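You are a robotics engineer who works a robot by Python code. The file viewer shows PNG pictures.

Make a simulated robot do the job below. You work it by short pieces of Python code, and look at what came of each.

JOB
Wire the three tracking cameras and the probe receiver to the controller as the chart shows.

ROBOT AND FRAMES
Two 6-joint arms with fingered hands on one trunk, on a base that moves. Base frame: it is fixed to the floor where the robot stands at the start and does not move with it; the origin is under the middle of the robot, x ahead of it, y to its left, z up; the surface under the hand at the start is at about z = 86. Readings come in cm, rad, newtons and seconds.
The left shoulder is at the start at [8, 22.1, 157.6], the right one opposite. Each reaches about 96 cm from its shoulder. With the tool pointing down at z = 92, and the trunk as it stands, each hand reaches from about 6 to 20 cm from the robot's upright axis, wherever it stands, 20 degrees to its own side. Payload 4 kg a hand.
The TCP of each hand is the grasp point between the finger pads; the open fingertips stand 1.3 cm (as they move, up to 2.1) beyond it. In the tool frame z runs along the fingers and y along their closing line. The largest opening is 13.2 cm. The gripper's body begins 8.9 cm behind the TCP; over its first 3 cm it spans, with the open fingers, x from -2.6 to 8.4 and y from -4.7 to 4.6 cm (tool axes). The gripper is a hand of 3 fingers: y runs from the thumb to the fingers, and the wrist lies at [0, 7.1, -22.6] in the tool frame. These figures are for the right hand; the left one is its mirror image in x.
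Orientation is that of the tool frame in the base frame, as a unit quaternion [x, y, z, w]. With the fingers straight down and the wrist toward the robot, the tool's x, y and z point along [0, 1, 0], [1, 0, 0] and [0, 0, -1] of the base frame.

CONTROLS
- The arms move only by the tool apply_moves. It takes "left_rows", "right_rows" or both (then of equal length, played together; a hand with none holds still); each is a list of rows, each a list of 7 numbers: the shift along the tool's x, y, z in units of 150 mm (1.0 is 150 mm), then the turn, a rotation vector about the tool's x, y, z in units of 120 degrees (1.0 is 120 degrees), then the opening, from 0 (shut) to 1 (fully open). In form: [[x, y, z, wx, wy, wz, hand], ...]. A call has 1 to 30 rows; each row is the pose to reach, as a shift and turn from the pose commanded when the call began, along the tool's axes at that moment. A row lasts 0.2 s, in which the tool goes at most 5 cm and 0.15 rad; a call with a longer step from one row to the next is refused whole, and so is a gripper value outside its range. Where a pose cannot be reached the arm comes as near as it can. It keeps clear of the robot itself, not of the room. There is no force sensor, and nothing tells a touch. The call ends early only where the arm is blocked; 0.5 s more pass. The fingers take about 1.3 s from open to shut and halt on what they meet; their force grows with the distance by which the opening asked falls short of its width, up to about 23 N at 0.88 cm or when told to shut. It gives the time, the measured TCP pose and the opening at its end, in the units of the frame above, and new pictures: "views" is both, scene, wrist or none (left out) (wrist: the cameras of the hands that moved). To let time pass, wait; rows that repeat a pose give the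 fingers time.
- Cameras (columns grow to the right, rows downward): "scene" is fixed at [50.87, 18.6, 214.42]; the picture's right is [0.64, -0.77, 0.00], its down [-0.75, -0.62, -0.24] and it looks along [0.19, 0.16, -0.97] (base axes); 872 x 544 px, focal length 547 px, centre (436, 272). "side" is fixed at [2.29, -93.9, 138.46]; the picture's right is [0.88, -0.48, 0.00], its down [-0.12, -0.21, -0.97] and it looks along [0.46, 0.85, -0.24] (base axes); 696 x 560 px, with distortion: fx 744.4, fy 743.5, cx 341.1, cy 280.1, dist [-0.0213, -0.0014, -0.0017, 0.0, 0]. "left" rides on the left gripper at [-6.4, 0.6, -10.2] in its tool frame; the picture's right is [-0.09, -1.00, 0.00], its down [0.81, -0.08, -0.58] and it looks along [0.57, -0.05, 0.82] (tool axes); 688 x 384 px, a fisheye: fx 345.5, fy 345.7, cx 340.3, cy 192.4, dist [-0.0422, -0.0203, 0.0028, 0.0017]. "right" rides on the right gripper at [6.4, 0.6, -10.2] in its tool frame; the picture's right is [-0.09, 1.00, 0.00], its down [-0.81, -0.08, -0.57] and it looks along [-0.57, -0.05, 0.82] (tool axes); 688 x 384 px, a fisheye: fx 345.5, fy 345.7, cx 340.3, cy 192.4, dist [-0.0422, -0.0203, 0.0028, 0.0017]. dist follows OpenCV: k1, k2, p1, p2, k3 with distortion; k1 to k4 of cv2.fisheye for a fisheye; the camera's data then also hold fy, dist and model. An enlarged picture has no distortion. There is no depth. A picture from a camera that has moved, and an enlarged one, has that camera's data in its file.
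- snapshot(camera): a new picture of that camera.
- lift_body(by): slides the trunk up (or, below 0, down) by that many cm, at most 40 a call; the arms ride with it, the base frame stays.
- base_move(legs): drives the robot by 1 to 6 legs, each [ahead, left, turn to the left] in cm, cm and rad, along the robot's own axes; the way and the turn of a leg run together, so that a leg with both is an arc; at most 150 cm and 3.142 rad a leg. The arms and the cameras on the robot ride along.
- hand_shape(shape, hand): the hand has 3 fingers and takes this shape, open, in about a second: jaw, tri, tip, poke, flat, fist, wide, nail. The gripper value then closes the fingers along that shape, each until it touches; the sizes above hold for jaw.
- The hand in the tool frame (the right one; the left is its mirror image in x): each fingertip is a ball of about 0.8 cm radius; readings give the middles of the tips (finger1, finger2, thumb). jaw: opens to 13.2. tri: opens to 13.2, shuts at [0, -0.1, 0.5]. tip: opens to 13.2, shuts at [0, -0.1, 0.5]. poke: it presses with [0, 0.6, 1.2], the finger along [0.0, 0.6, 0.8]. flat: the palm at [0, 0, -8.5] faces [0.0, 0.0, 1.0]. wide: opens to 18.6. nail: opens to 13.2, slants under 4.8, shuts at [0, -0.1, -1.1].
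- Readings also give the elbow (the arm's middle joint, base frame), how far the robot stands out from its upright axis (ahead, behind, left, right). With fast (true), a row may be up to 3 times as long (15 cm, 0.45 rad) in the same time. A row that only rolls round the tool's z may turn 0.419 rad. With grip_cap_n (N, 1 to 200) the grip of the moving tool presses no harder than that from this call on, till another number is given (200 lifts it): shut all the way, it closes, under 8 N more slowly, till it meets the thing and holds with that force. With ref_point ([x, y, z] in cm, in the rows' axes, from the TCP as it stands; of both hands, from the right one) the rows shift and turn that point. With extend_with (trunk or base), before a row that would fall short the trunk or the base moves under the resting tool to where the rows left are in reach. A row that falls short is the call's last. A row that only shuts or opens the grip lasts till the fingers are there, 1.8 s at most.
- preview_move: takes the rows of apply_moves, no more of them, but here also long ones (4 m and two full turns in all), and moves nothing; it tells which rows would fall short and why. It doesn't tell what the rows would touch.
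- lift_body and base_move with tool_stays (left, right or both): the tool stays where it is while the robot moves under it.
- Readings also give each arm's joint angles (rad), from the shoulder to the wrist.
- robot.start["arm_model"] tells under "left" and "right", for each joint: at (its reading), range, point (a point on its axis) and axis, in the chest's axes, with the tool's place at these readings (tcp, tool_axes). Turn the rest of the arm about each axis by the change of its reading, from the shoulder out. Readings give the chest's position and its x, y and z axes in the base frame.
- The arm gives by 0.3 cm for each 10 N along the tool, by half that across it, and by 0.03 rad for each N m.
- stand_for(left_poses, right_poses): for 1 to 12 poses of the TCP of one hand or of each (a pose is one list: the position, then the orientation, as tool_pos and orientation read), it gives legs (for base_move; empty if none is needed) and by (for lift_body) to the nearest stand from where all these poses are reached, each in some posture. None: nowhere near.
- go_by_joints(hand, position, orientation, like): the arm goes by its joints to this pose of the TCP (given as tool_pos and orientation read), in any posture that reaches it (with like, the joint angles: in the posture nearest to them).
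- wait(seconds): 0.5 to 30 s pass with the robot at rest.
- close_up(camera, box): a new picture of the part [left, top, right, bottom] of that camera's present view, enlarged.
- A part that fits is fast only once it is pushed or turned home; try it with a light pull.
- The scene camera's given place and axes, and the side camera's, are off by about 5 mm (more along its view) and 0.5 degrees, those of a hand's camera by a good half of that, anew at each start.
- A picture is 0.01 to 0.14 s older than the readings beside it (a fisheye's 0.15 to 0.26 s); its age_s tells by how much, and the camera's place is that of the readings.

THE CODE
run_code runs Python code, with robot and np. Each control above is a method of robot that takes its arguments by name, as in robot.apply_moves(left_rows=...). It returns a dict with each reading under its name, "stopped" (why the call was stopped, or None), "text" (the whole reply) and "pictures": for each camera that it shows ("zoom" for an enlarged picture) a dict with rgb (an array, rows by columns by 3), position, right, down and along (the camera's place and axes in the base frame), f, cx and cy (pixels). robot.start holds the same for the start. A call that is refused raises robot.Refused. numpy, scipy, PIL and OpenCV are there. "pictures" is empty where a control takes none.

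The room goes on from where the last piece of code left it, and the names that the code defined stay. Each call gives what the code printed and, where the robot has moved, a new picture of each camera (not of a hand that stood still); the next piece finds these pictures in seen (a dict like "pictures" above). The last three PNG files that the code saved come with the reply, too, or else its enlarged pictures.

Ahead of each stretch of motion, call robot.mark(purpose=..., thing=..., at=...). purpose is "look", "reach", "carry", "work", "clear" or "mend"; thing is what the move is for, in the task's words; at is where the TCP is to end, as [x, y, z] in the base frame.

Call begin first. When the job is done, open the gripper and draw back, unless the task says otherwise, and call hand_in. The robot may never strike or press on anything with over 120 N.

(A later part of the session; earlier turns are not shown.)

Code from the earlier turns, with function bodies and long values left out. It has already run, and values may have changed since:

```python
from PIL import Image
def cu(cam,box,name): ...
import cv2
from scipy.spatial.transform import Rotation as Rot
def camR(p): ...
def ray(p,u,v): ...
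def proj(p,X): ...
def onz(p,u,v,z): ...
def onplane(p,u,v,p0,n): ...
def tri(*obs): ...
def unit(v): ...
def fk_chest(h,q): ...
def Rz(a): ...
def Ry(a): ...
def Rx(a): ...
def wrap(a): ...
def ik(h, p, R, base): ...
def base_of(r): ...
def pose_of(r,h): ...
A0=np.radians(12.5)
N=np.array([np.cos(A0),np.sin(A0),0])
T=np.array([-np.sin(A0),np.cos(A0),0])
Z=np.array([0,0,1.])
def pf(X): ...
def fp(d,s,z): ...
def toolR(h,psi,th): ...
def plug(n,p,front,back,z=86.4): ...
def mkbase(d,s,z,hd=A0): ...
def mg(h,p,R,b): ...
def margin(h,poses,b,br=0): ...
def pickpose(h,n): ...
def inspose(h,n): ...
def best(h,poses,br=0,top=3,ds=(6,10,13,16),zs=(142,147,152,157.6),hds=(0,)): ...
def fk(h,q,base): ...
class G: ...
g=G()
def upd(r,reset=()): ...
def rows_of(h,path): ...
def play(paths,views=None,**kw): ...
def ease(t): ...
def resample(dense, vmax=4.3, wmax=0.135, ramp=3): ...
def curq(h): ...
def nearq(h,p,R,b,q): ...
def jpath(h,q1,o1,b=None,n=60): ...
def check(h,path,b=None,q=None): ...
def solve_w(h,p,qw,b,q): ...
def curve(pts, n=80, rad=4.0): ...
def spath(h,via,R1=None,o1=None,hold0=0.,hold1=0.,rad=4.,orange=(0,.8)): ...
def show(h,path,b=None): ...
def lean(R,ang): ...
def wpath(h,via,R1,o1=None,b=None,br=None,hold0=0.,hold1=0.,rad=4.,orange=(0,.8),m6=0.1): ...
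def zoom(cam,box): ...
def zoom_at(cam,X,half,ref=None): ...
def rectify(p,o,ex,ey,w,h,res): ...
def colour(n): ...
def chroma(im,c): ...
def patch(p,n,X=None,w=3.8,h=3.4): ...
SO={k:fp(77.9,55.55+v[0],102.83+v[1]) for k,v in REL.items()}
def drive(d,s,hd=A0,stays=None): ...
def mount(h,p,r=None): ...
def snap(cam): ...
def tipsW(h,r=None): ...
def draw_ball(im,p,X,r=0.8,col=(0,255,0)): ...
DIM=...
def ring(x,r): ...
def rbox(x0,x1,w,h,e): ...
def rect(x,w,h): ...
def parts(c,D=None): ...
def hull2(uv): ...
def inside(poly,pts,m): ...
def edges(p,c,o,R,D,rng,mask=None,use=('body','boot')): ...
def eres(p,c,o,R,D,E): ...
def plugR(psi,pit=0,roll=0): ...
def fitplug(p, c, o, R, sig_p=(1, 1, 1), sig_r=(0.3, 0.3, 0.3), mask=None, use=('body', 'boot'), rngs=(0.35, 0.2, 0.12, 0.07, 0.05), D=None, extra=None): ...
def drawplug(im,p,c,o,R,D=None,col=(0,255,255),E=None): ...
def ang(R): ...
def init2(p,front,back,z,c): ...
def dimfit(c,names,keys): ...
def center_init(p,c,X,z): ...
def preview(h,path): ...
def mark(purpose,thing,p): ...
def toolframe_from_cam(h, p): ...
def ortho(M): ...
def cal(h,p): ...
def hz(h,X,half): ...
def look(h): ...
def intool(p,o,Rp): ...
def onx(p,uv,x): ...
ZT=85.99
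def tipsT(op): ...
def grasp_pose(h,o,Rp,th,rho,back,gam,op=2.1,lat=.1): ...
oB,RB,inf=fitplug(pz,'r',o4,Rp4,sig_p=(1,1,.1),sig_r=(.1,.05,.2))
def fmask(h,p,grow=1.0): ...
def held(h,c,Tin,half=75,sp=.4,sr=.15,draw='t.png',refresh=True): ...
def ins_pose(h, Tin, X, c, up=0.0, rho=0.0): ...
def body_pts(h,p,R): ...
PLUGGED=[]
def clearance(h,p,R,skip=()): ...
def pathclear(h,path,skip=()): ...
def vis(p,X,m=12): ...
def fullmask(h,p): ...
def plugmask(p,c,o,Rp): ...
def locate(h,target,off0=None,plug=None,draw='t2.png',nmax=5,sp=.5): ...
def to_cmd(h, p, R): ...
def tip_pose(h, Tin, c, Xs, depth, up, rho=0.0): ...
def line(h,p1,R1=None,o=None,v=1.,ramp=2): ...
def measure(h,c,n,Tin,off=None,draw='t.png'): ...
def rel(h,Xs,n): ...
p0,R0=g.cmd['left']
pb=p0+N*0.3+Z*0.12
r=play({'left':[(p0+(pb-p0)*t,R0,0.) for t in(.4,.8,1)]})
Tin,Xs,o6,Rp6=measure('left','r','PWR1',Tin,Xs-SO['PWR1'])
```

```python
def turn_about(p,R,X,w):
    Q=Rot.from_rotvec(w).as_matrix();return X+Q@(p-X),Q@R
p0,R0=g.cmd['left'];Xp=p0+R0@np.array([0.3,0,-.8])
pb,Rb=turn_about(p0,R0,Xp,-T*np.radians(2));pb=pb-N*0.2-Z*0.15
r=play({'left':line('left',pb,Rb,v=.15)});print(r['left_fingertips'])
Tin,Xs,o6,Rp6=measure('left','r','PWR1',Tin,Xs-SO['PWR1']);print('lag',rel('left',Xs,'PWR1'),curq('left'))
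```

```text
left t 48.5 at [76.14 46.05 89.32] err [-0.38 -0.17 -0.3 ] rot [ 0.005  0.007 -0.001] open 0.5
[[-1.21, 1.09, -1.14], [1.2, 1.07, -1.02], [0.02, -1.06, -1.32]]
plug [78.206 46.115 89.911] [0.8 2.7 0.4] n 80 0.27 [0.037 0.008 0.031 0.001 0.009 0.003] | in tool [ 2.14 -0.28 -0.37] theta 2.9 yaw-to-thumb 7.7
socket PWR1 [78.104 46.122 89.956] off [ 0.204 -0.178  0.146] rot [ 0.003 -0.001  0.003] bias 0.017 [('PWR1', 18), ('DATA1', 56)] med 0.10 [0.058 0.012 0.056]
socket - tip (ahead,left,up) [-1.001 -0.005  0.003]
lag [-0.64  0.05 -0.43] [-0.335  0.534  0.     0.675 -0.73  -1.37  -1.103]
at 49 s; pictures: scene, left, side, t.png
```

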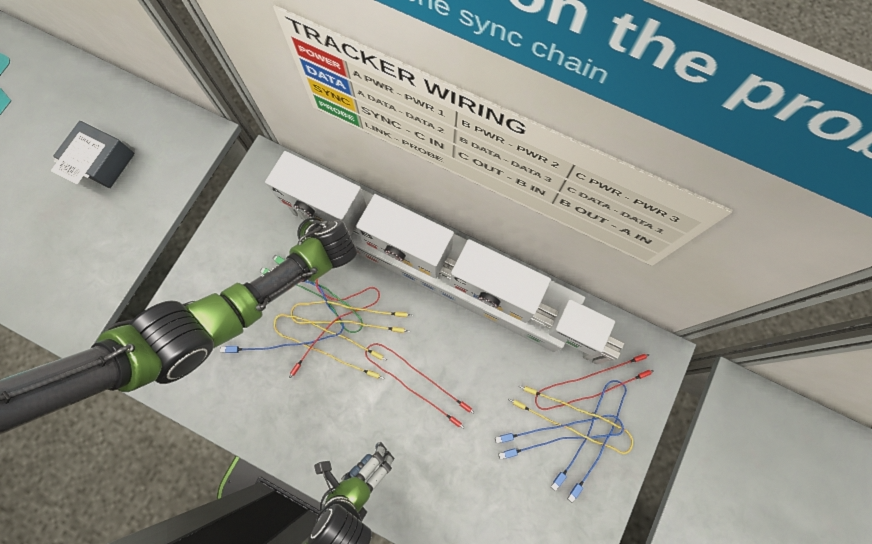

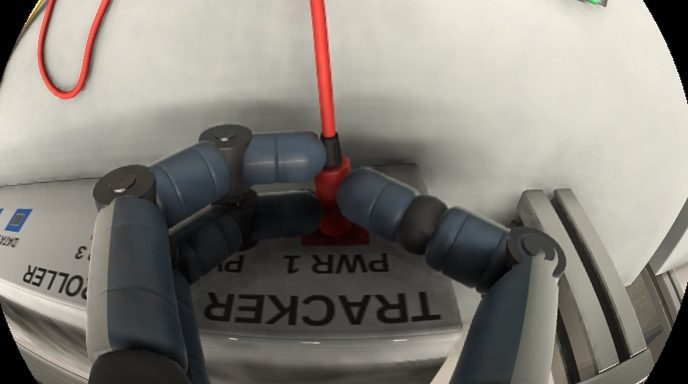

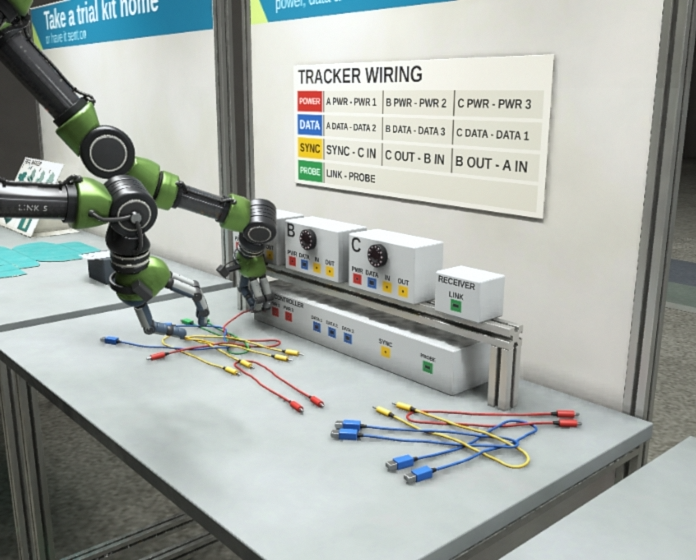

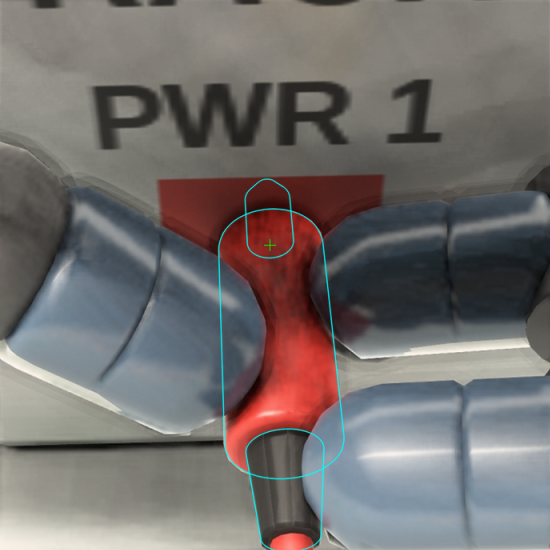

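```python
p0,R0=g.cmd['left'];pb=p0+N*0.2-Z*0.05
r=play({'left':[(p0+(pb-p0)*t,R0,0.) for t in(.5,1)]})
Tin,Xs,o6,Rp6=measure('left','r','PWR1',Tin,Xs-SO['PWR1'],draw=None);print('lag',rel('left',Xs,'PWR1'))
p0,R0=g.cmd['left'];pb=p0-N*0.85-Z*0.65
mark('work','light pull on the plug in PWR 1',pb)
r=play({'left':[(p0+(pb-p0)*t,R0,0.) for t in(.3,.6,.85,1)]})
Tin,Xs,o6,Rp6=measure('left','r','PWR1',Tin,Xs-SO['PWR1']);print('lag',rel('left',Xs,'PWR1'))
```

```text
left t 49.2 at [76.14 46.06 89.29] err [-0.58 -0.16 -0.28] rot [ 0.005  0.009 -0.001] open 0.5
plug [78.21  46.123 89.906] [0.7 3.  0.4] n 81 0.3 [0.038 0.008 0.031 0.001 0.009 0.003] | in tool [ 2.14 -0.28 -0.39] theta 2.5 yaw-to-thumb 7.7
socket PWR1 [78.099 46.129 89.963] off [ 0.199 -0.171  0.153] rot [ 0.003 -0.     0.001] bias 0.017 [('PWR1', 18), ('DATA1', 56)] med 0.09 [0.051 0.01  0.049]
socket - tip (ahead,left,up) [-1.01  -0.005  0.009]
lag [-0.82  0.05 -0.41]
left t 50.2 at [76.09 46.09 89.01] err [ 0.22 -0.13  0.09] rot [ 0.003 -0.003  0.003] open 0.58
plug [78.198 45.993 89.938] [0.6 6.9 0.3] n 81 0.29 [0.039 0.009 0.031 0.001 0.01  0.003] | in tool [ 2.14 -0.28 -0.57] theta -0.7 yaw-to-thumb 7.5
socket PWR1 [78.119 45.997 90.017] off [ 0.219 -0.303  0.207] rot [ 0.001 -0.     0.002] bias 0.016 [('PWR1', 22), ('DATA1', 56)] med 0.11 [0.047 0.009 0.044]
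socket - tip (ahead,left,up) [-0.973 -0.006 -0.029]
lag [0.02 0.05 0.01]
at 50 s; pictures: scene, side, t.png
```

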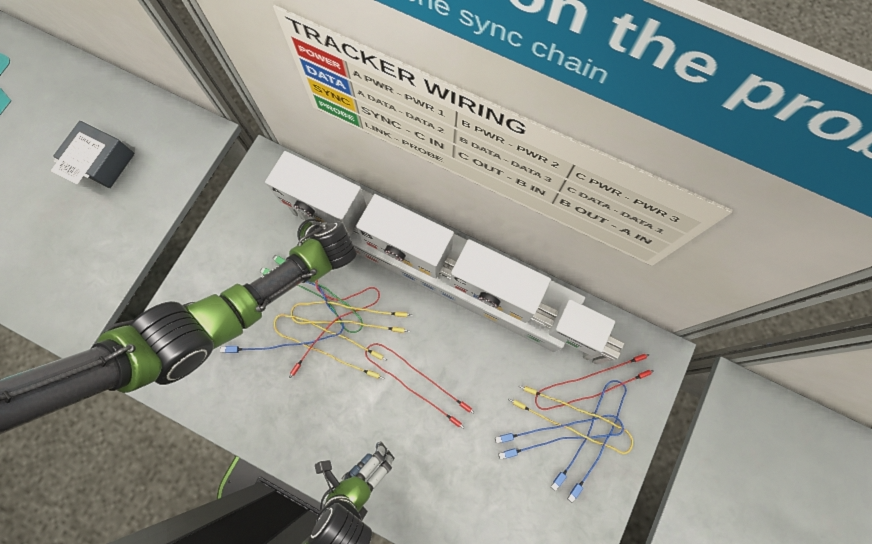

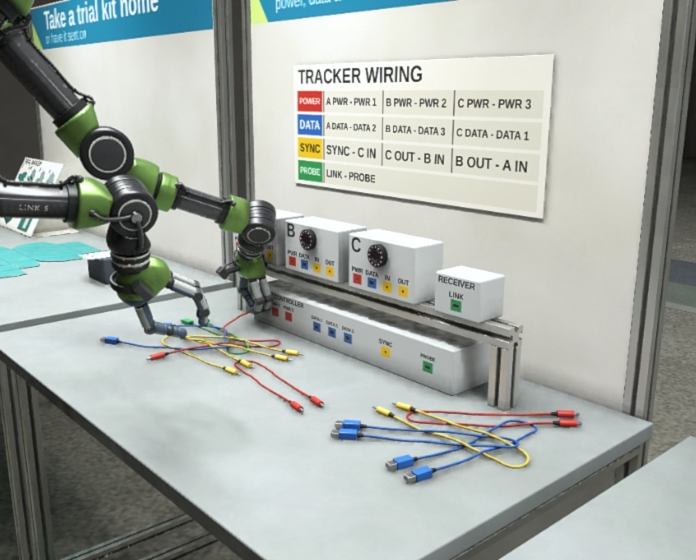

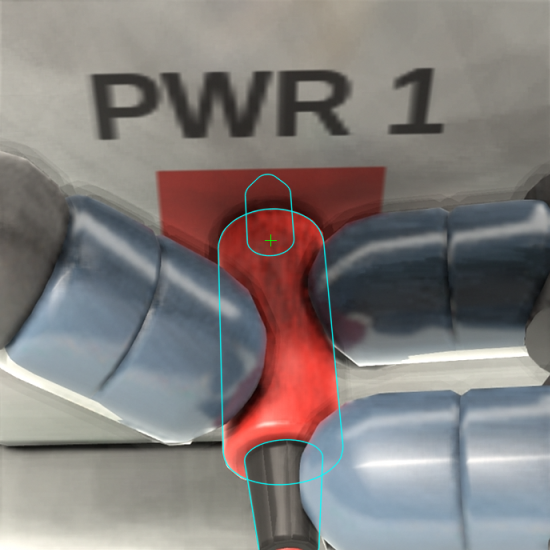

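```python
OFF={'left':np.array(fp(.2,-.2,.15)),'right':np.zeros(3)}
def find_plug(c,X,psi=None,draw=None,half=30):
    p=zoom_at('scene',X,half);zc=ZT+DIM[c]['h']-.1;Xc=center_init(p,c,X,zc)
    best_=None
    im,xs,ys=rectify(p,Xc,np.array([1.,0,0]),np.array([0,1.,0]),7,7,.04);ch=chroma(im,c);mx=im.max(2).astype(float);XX,YY=np.meshgrid(xs,ys)
    for a in np.radians(np.arange(0,360,3.)):
        l=XX*np.cos(a)+YY*np.sin(a);w=-XX*np.sin(a)+YY*np.cos(a)
        sc=np.clip(ch,0,60)[(abs(l)<1.3)&(abs(w)<.45)].mean()-.5*mx[(abs(l+1.9)<.35)&(abs(w)<.2)].mean()
        if best_ is None or sc>best_[0]: best_=(sc,a)
    R=plugR(best_[1]);o,R,inf=fitplug(p,c,Xc+R[:,0]*1.4,R,sig_p=(1,1,.03),sig_r=(.02,.02,.2))
    if draw: Image.fromarray(drawplug(p['rgb'].copy(),p,c,o,R)).save(draw)
    o=o+fp(.35,-.42,.1);print('scene plug',pf(o).round(2),ang(R),inf['n'],inf['med']);return o,R
oB,RB=find_plug('r',oB-RB[:,0]*1.4)
PLUGGED.append('PWR1')
def pick_pose(h,c,o,Rp,th=0.):
    return grasp_pose(h,o,Rp,th,np.radians(.5),2.2,np.radians(4.5),lat=0.05)
def release(h,back=1.0,up=3.5,op=2.2):
    p0,R0=g.cmd[h];return [(p0,R0,op/13.2)]
pg,Rg=pick_pose('left','r',oB,RB)
mark('clear','red power plug in PWR 1',g.cmd['left'][0]-N*2+Z*4)
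r=play({'left':release('left')})
p0=g.cmd['left'][0]
path=resample(wpath('left',[p0-N*1.0+Z*1.5,p0-N*4+Z*5,pg+Z*7.5,pg+Z*1.9],Rg,2.1/13.2,hold0=4,hold1=3,rad=3));show('left',path);print(pathclear('left',path,['PWR1']))
mark('reach','other plug of the red power cable',pg)
r=play({'left':path})
def table_plug(h,c,o,Rp,draw='t.png',sp=.6):
    look(h);pz=hz(h,o-Rp[:,0]*1.2,85)
    Xc=center_init(pz,c,o-Rp[:,0]*1.4,ZT+DIM[c]['h']);
    o,Rp,inf=fitplug(pz,c,Xc+Rp[:,0]*1.4,Rp,sig_p=(sp,sp,.2),sig_r=(.1,.06,.2),mask=fmask(h,pz));print('table plug',pf(o).round(2),ang(Rp),inf['n'],inf['med'],'in tool',intool(pz,o,Rp)[0].round(2),'tool-cmd',pf(pz['_tool'][0]-g.cmd[h][0]).round(2))
    if draw: Image.fromarray(cv2.resize(drawplug(pz['rgb'].copy(),pz,c,o,Rp)[::-1,::-1],None,fx=.7,fy=.7,interpolation=cv2.INTER_AREA)).save(draw)
    return o,Rp
oB,RB=table_plug('left','r',oB,RB)
Image.fromarray(zoom_at('side',SO['PWR1']-N*2,20)['rgb']).save('t2.png')
```

```text
scene plug [46.06 39.92 86.58] [174.5  -0.    0. ] 159 0.53
left t 51.3 at [76.12 46.12 88.73] err [ 0.24 -0.11 -0.19] rot [0.004 0.003 0.001] open 2.28
left 29 rows; min margin 0.4 jump 0.2 q end [-0.35 -0.25  0.    1.63  0.71 -1.31  1.59] tilt max 40 zmin 87.7
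{'dev': 1.02, 'lens': 1.51, 'table': 1.95}
left t 57.6 at [48.47 39.47 87.6 ] err [ 0.22 -0.25 -0.08] rot [-0.     0.003  0.   ] open 2.24
table plug [46.17 40.06 86.3 ] [173.7  -2.7  -0. ] 169 0.19 in tool [ 2.29 -0.02  1.28] tool-cmd [ 0.17 -0.05 -0.11]
at 58 s; pictures: scene, left, side, t.png, t2.png
```

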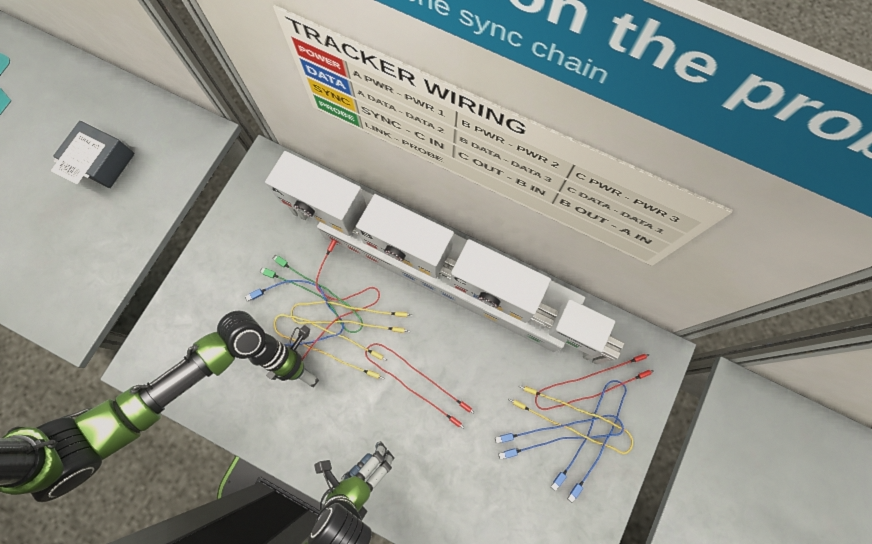

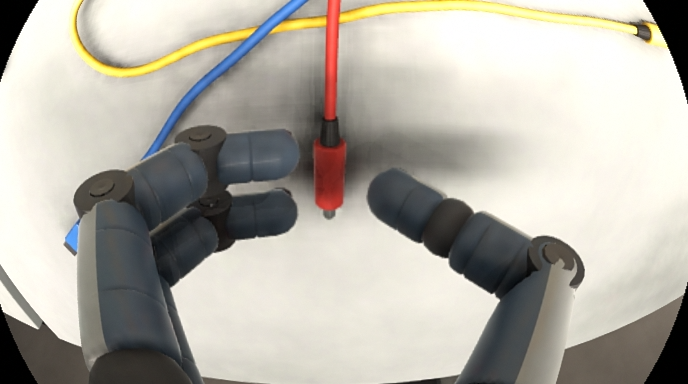

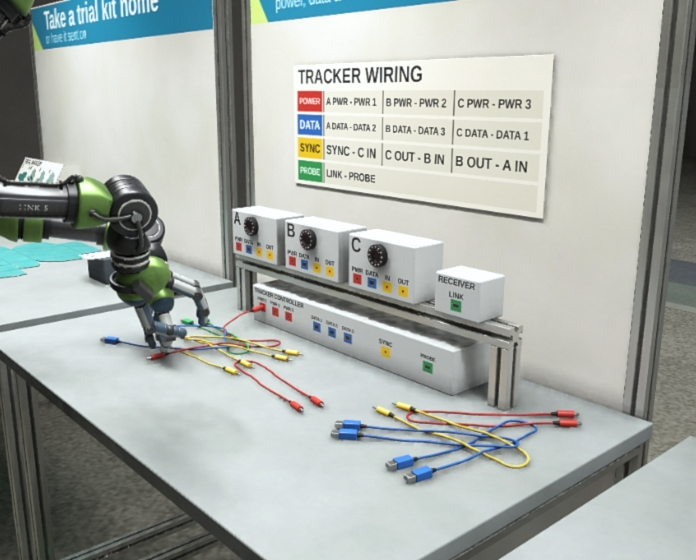

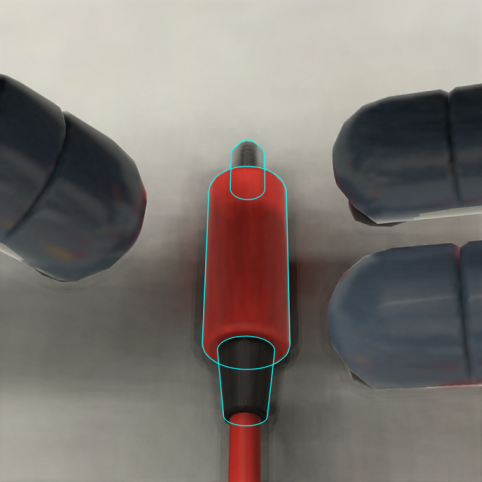

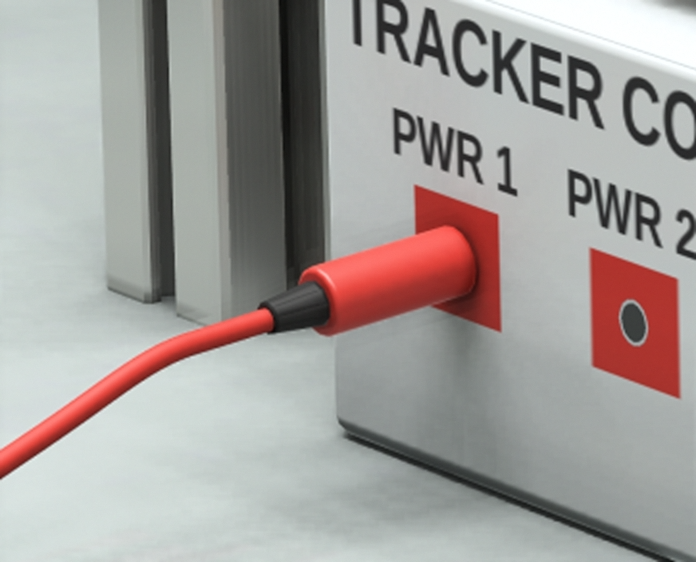

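```python
def settle(h,c,o,Rp,w=.7):
    C=o-Rp[:,0]*1.4;d=unit(C-g.last[h]['position']);return o+d*w*(ZT+DIM[c]['h']+.02-C[2])/d[2]
ZC={'left':85.55,'right':85.55}
def pick(h,c,o,Rp,thing,th=0.,back=2.25,gam=4.5,op=2.1,cap=5,lift=3.6,dz=0.,lat=.05,rho=.5,firm=15):
    pg,Rg=grasp_pose(h,o,Rp,th,np.radians(rho),back,np.radians(gam),lat=lat);p1,R1=to_cmd(h,pg,Rg);p0,R0=g.cmd[h]
    p1[2]=pg[2]-(85.784-ZC[h])+dz
    path=resample(spath(h,[p1+Z*min(1.3,p0[2]-p1[2]-.2),p1],R1,op/13.2,rad=.6,hold1=1.1),vmax=.9,wmax=.08,ramp=2)
    mark('reach',thing,p1)
    r=play({h:path+[(p1,R1,op/13.2),(p1,R1,0.)]},grip_cap_n=cap)
    print(r[h+'_fingertips']);look(h);Tg=intool(g.last[h],o,Rp)
    return Tg
def lift(h,thing,zs=(.5,1.2,2.0,2.8),**kw):
    p0,R0=g.cmd[h];mark('carry',thing,p0+Z*zs[-1]);r=play({h:[(p0+Z*z,R0,0.) for z in zs]},**kw);print(r[h+'_fingertips'])
oB=settle('left','r',oB,RB)
Tin=pick('left','r',oB,RB,'other plug of the red power cable')
Tin,pz,o6,Rp6=held('left','r',Tin,refresh=False,draw=None)
lift('left','other plug of the red power cable')
Tin,pz,o6,Rp6=held('left','r',Tin)
for up in(3,5,7):
    for rho in(0,15,25,35): print(up,rho,clearance('left',*ins_pose('left',Tin,SO['APWR']+N*.1,'r',np.radians(up),np.radians(rho))))
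```

```text
left t 59.7 at [48.31 39.67 85.86] err [-0.03 -0.19  0.31] rot [-0.005  0.004  0.001] open 0.77
[[-1.14, 1.13, -1.0], [1.22, 1.11, -1.0], [0.0, -1.26, -1.29]]
plug [46.176 39.743 86.734] [175.   -3.3   0. ] n 92 0.28 [0.03  0.005 0.028 0.001 0.007 0.002] | in tool [ 2.2  -0.24 -0.87] theta 3.2 yaw-to-thumb 5.6
left t 61.1 at [48.55 39.88 88.2 ] err [ 0.21  0.02 -0.15] rot [0.001 0.004 0.003] open 0.89
[[-1.24, 1.14, -1.04], [1.16, 1.03, -1.08], [0.0, -1.26, -1.29]]
plug [46.188 39.898 89.167] [175.3  -2.   -0.2] n 100 0.27 [0.031 0.005 0.029 0.001 0.008 0.002] | in tool [ 2.22 -0.29 -0.9 ] theta 2.1 yaw-to-thumb 5.9
3 0 {'dev': 0.23, 'lens': -0.54, 'plugs': 13.48, 'table': 15.87}
3 15 {'dev': 0.25, 'lens': -0.36, 'plugs': 13.93, 'table': 15.77}
3 25 {'dev': 0.26, 'lens': 0.33, 'plugs': 14.13, 'table': 15.56}
3 35 {'dev': 0.27, 'lens': 1.32, 'plugs': 14.33, 'table': 15.36}
5 0 {'dev': 0.24, 'lens': -0.4, 'plugs': 13.36, 'table': 15.75}
5 15 {'dev': 0.27, 'lens': -0.2, 'plugs': 13.83, 'table': 15.7}
5 25 {'dev': 0.28, 'lens': 0.43, 'plugs': 14.02, 'table': 15.49}
5 35 {'dev': 0.3, 'lens': 1.39, 'plugs': 14.22, 'table': 15.28}
7 0 {'dev': 0.24, 'lens': -0.26, 'plugs': 13.24, 'table': 15.62}
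7 15 {'dev': 0.28, 'lens': -0.03, 'plugs': 13.72, 'table': 15.63}
7 25 {'dev': 0.31, 'lens': 0.56, 'plugs': 13.92, 'table': 15.42}
7 35 {'dev': 0.33, 'lens': 1.47, 'plugs': 14.11, 'table': 15.21}
at 61 s; pictures: scene, left, side, t.png
```

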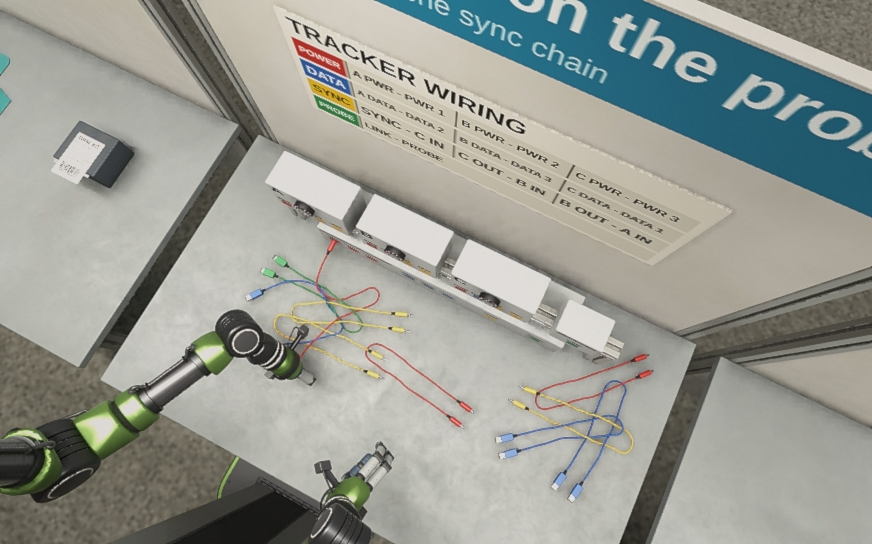

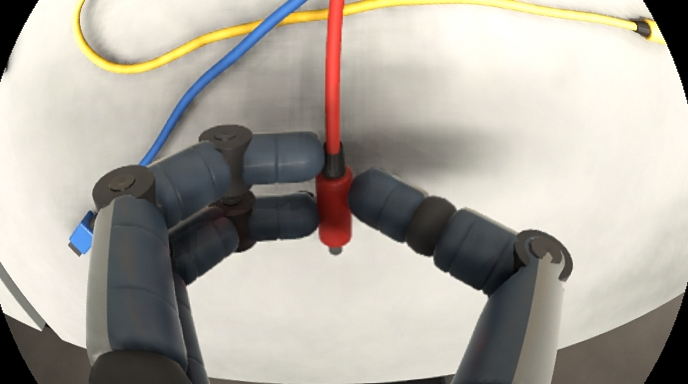

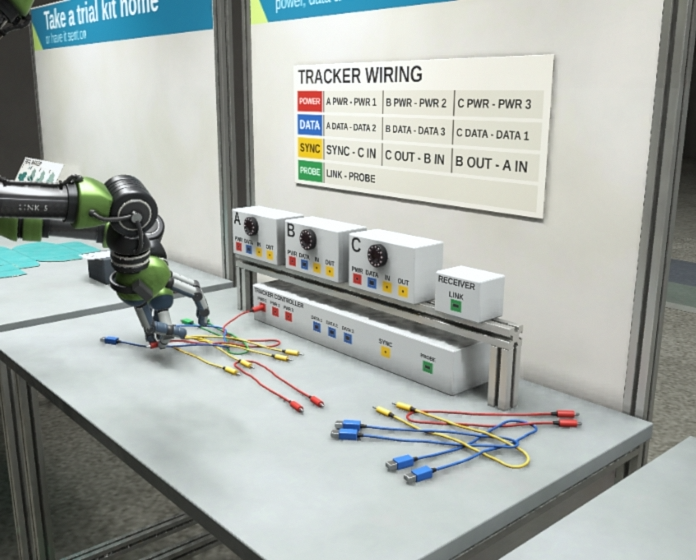

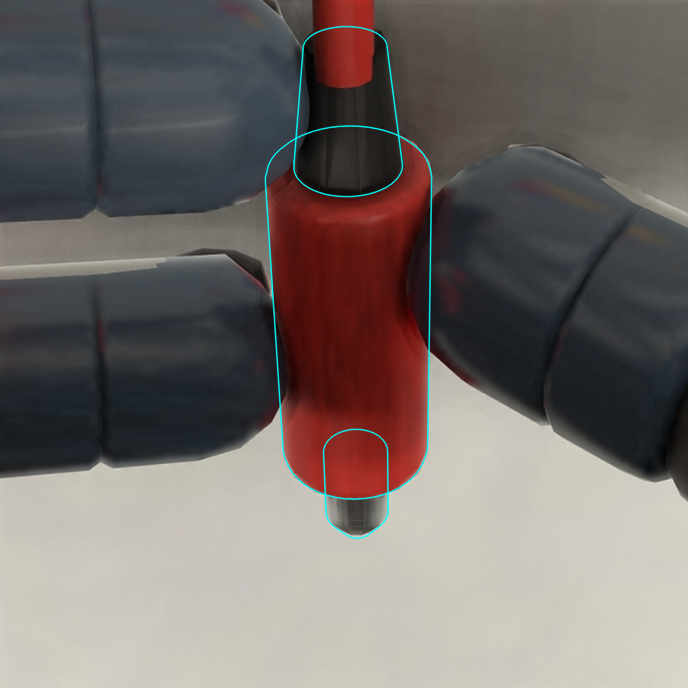

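```python
def carry(h,c,Tin,n,via,up,rho,thing,cap=15,gap=2.6,go=True,br=None,hold0=1.5,**kw):
    pi_,Ri=tip_pose(h,Tin,c,SO[n]+OFF[h],-gap,np.radians(up),np.radians(rho))
    path=resample(wpath(h,list(via)+[pi_-N*3+Z*1.2,pi_],Ri,hold0=hold0,hold1=2.5,br=br,rad=6),**kw);show(h,path);print(pathclear(h,path))
    pe=tip_pose(h,Tin,c,SO[n]+OFF[h],DIM[c]['pl']+.8,np.radians(up),np.radians(rho));print('margin at full depth',[round(float(x[1]),2) for x in ik(h,*pe,base_of(g.r))])
    m,j,q=check(h,path)
    if not go or m.min()<0.03 or j>.5: print('NOT MOVED');return path
    mark('carry',thing,pi_);play({h:path},grip_cap_n=cap);print(g.r[h+'_fingertips']);return None
carry('left','r',Tin,'APWR',[fp(60,48,98)],2,28,'red power plug to camera A PWR')
Tin,Xs,o6,Rp6=measure('left','r','APWR',Tin,OFF['left'])
```

```text
left 27 rows; min margin 0.34 jump 0.16 q end [ 0.07  0.23  0.    1.54 -0.2  -1.62 -1.72] tilt max 50 zmin 89.2
{'dev': 3.65, 'lens': 3.09, 'plugs': 14.47, 'table': 3.42}
margin at full depth [0.43, -0.08]
left t 67.5 at [ 72.79  54.86 101.88] err [ 0.36  0.02 -0.15] rot [ 0.002 -0.002  0.003] open 0.14
[[-1.29, 0.23, -1.43], [1.18, 1.01, -0.98], [-0.04, -0.88, -1.37]]
plug [ 74.775  55.678 102.996] [ 20.7  30.2 -28.5] n 39 0.53 [0.067 0.018 0.05  0.001 0.052 0.011] | in tool [ 2.15 -0.33 -1.27] theta -32.5 yaw-to-thumb 7.7
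socket APWR [ 78.125  55.567 102.932] off [0.225 0.017 0.102] rot [-0.002 -0.004 -0.001] bias 0.007 [('APWR', 56), ('ADATA', 22), ('PWR2', 56)] med 0.14 [0.025 0.004 0.014]
socket - tip (ahead,left,up) [ 2.622 -0.386 -0.517]
at 68 s; pictures: scene, left, side, t.png
```

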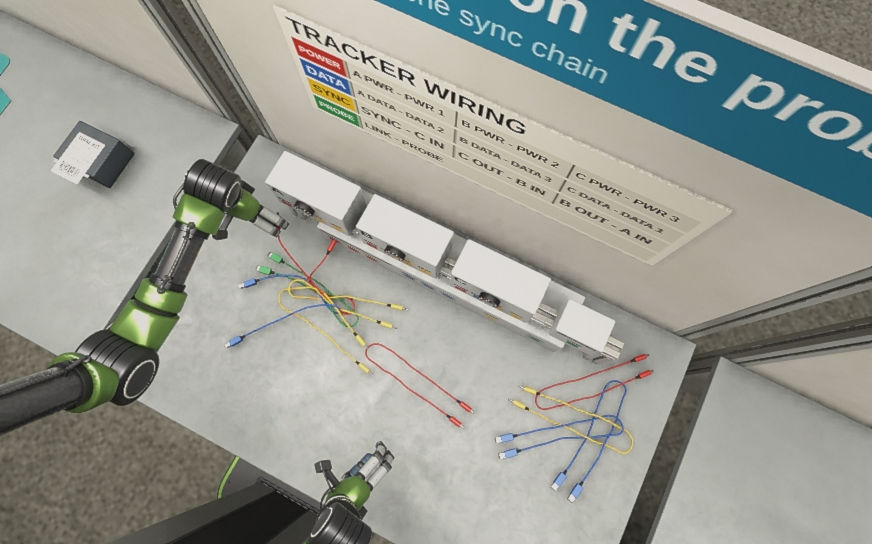

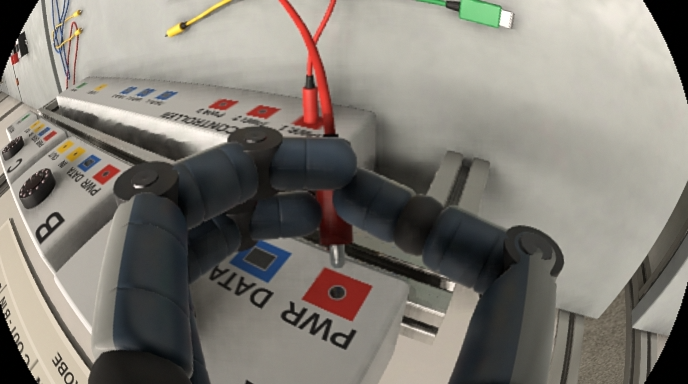

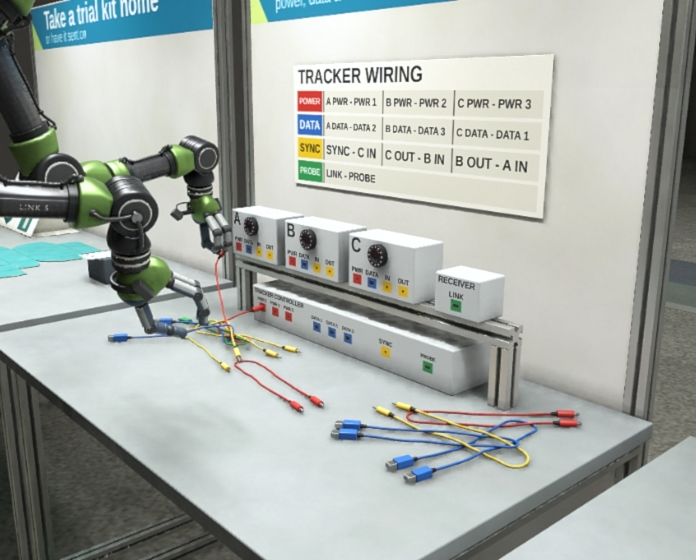

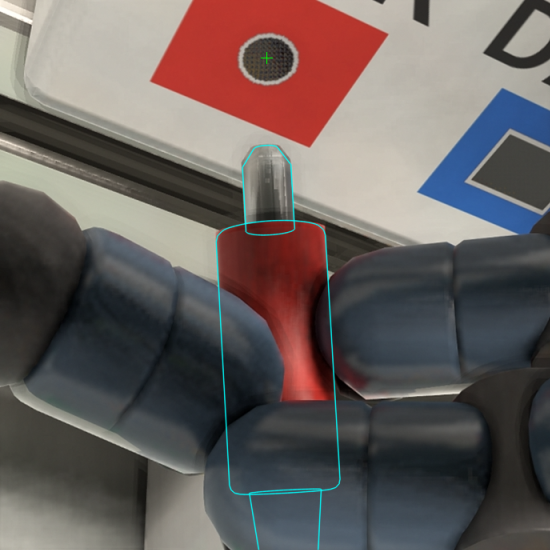

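```python
Image.fromarray(zoom('scene',[220,225,420,385])['rgb']).save('t.png')
Image.fromarray(zoom('side',[165,240,315,385])['rgb']).save('t2.png')
Image.fromarray(zoom('scene',[275,255,375,345])['rgb']).save('t3.png')
```

```text
at 68 s; pictures: t.png, t2.png, t3.png
```

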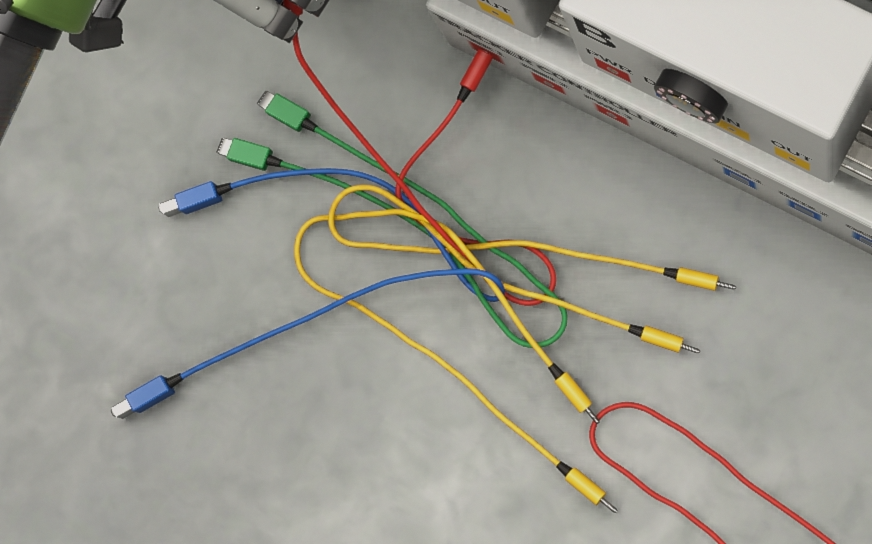

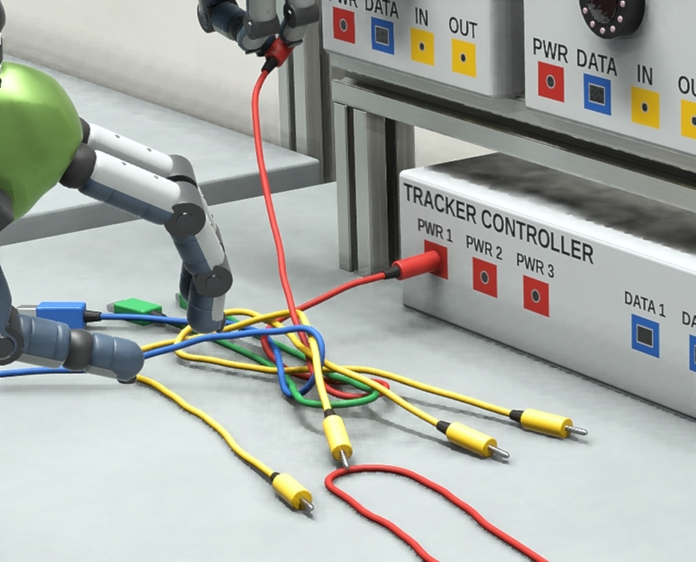

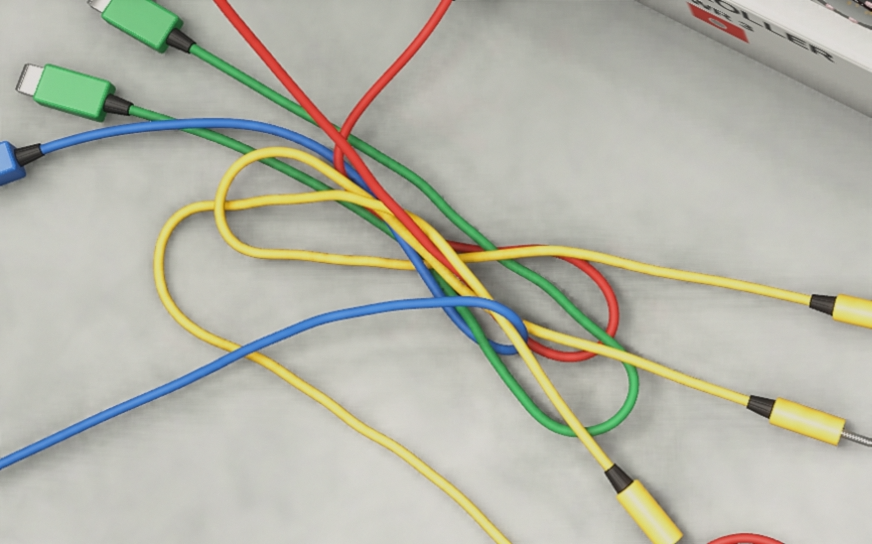

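```python
Rn=toolR('left',A0+np.radians(72),0);pn=fp(65.5,71.5,88.2)
path=resample(wpath('left',[fp(68,62,93),pn+Z*.8-T*3,pn],Rn,hold1=4,rad=5),vmax=3);show('left',path);print(pathclear('left',path))
mark('mend','red power plug, set down to grip anew',pn)
r=play({'left':path});print(r['left_fingertips'])
Tin,pz,o6,Rp6=held('left','r',Tin)
Image.fromarray(zoom('scene',[260,240,400,370])['rgb']).save('t3.png')
```

```text
left 14 rows; min margin 0.11 jump 0.12 q end [ 0.27  0.43  0.    0.82 -0.37 -1.84 -0.57] tilt max 28 zmin 88.2
{'dev': 3.81, 'lens': 3.26, 'plugs': 13.72, 'table': 2.46}
left t 70.9 at [65.5  71.25 87.88] err [ 0.   -0.25 -0.32] rot [-0.003 -0.002 -0.003] open 0.01
[[-1.29, 0.23, -1.43], [1.24, 1.11, -0.89], [-0.04, -0.82, -1.3]]
plug [65.963 73.508 88.325] [83.4  8.4 -1.4] n 29 0.62 [0.013 0.157 0.165 0.001 0.065 0.016] | in tool [ 2.25 -0.35 -0.36] theta -8.8 yaw-to-thumb 11.3
at 71 s; pictures: scene, left, side, t.png, t3.png
```

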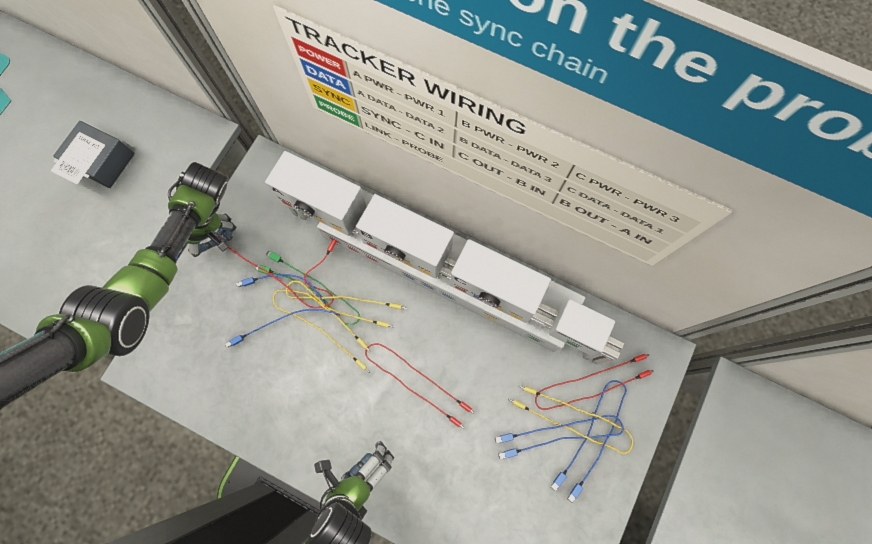

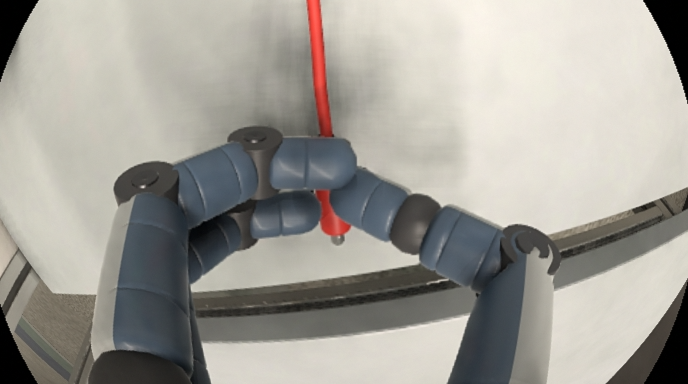

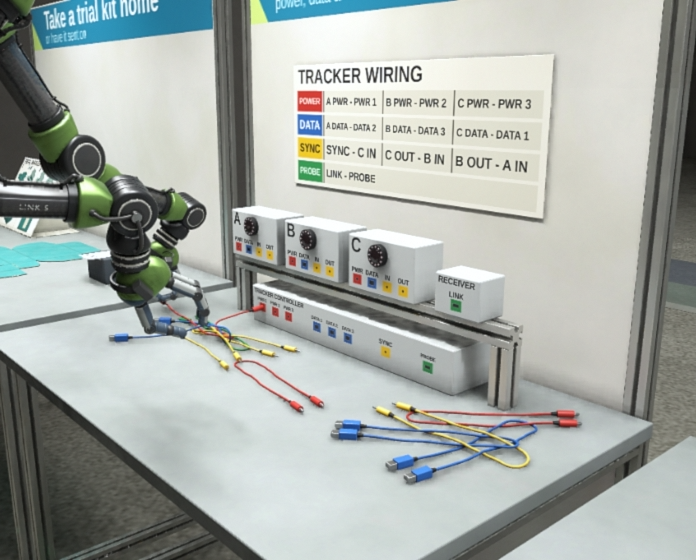

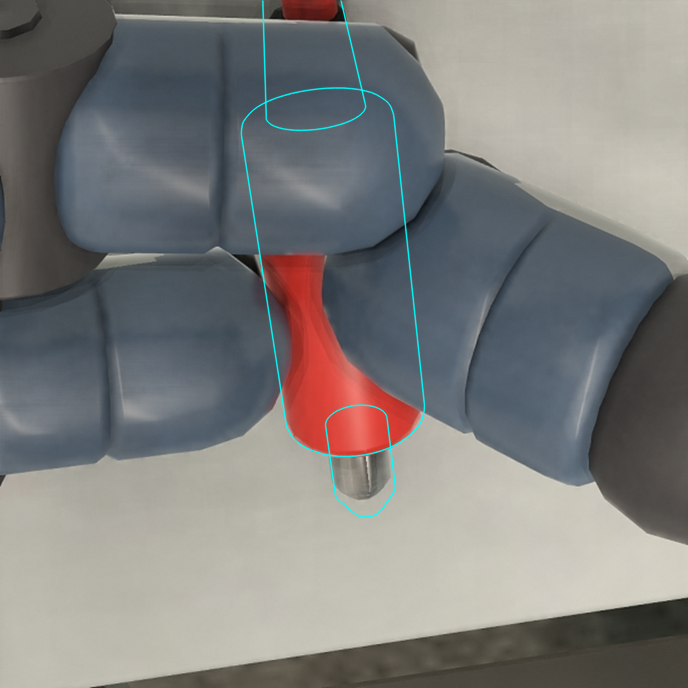

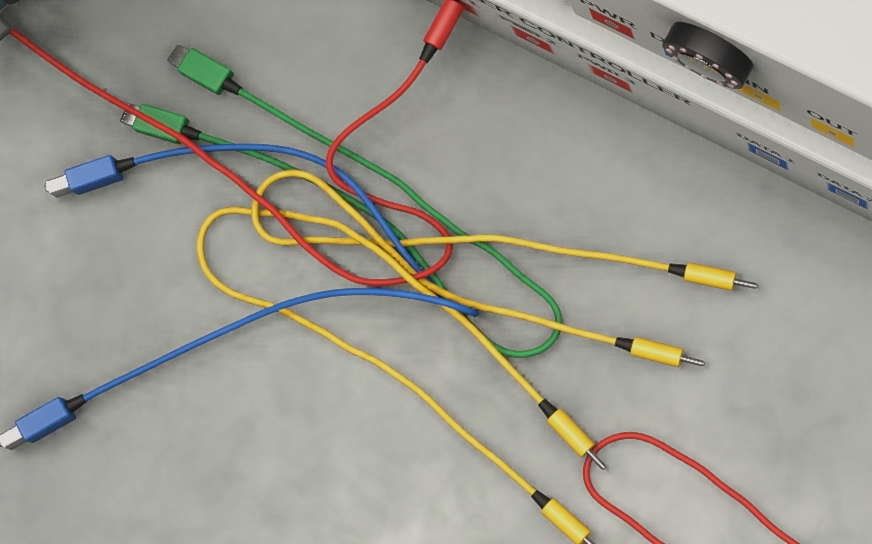

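```python
p0,R0=g.cmd['left'];p1=p0-Z*1.2
r=play({'left':[(p0-Z*.6,R0,0.),(p1,R0,0.),(p1,R0,2.2/13.2)]})
Rp6=plugR(A0+np.radians(81));o6[2]=86.58
oB,RB=table_plug('left','r',o6,Rp6)
```

```text
left t 73.0 at [65.63 71.51 86.75] err [ 0.13  0.01 -0.25] rot [-0.003 -0.002 -0.003] open 2.33
table plug [65.77 71.77 86.59] [90.6 -7.1  0.6] 141 0.18 in tool [0.26 0.09 0.16] tool-cmd [ 0.1   0.05 -0.25]
at 74 s; pictures: scene, left, side, t.png
```

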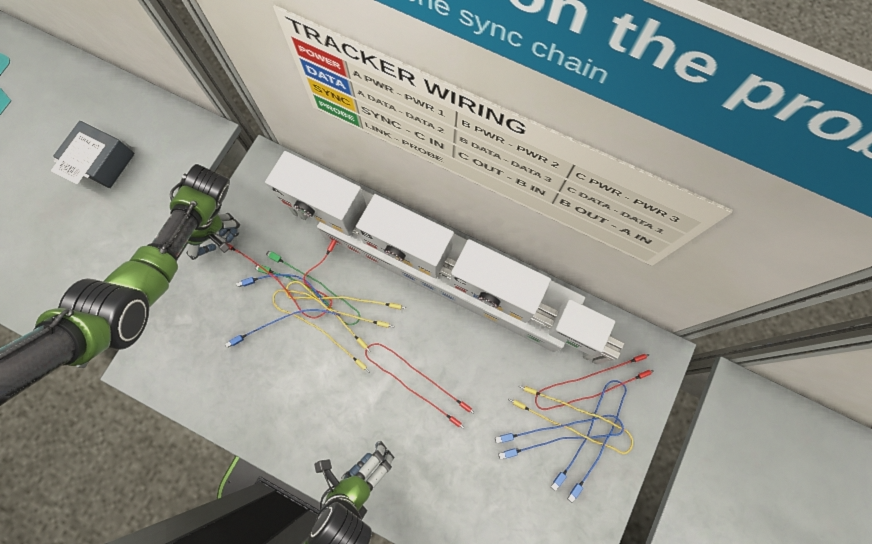

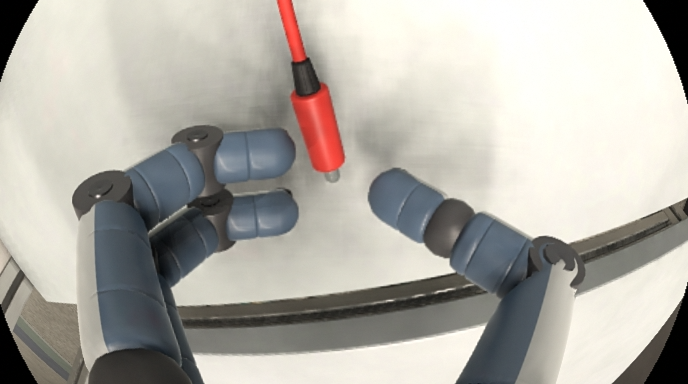

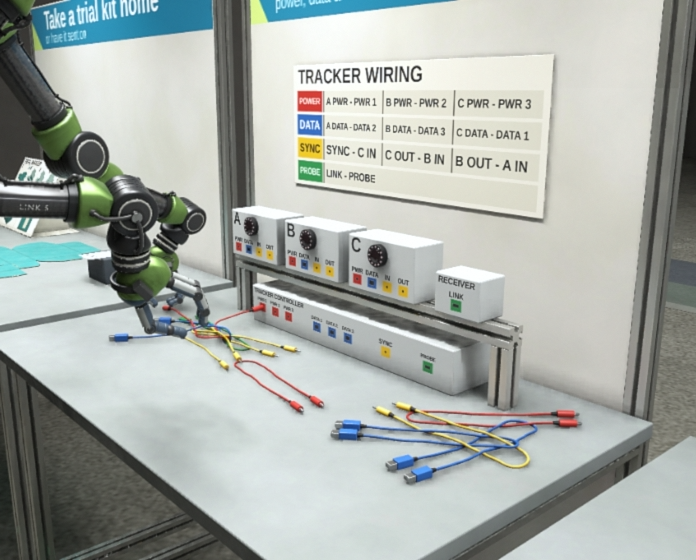

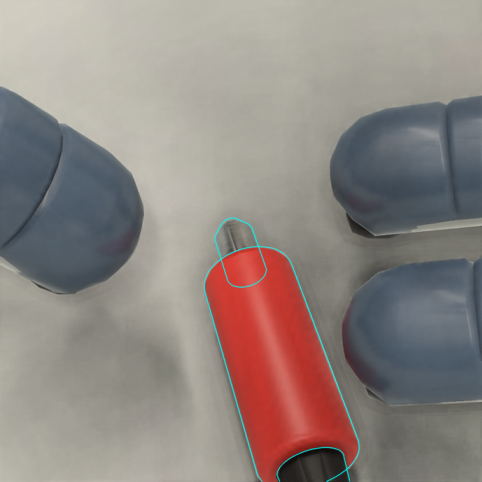

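```python
Tin=pick('left','r',oB,RB,'other plug of the red power cable',th=np.radians(-3),back=2.3)
Tin,pz,o6,Rp6=held('left','r',Tin,refresh=False,draw=None)
lift('left','other plug of the red power cable')
Tin,pz,o6,Rp6=held('left','r',Tin)
```

```text
left t 76.0 at [65.82 69.38 85.8 ] err [ 0.1  -0.01  0.19] rot [ 0.003  0.005 -0.001] open 0.86
[[-1.16, 1.05, -1.01], [1.14, 1.06, -0.96], [-0.01, -1.41, -1.32]]
plug [65.77  71.432 86.61 ] [ 85.2 -10.9  -0.2] n 32 0.73 [0.015 0.092 0.152 0.001 0.095 0.009] | in tool [ 1.97 -0.11 -0.96] theta 8.2 yaw-to-thumb -0.9
left t 77.5 at [65.81 69.31 88.14] err [ 0.1  -0.08 -0.27] rot [-0.002  0.006 -0.002] open 0.98
[[-1.15, 1.13, -1.13], [1.13, 1.04, -1.08], [-0.01, -1.41, -1.32]]
plug [65.7   70.871 88.931] [ 86.9 -12.9   0. ] n 101 0.42 [0.008 0.033 0.038 0.001 0.008 0.003] | in tool [ 1.46 -0.21 -0.82] theta 10.2 yaw-to-thumb 0.9
at 78 s; pictures: scene, left, side, t.png
```

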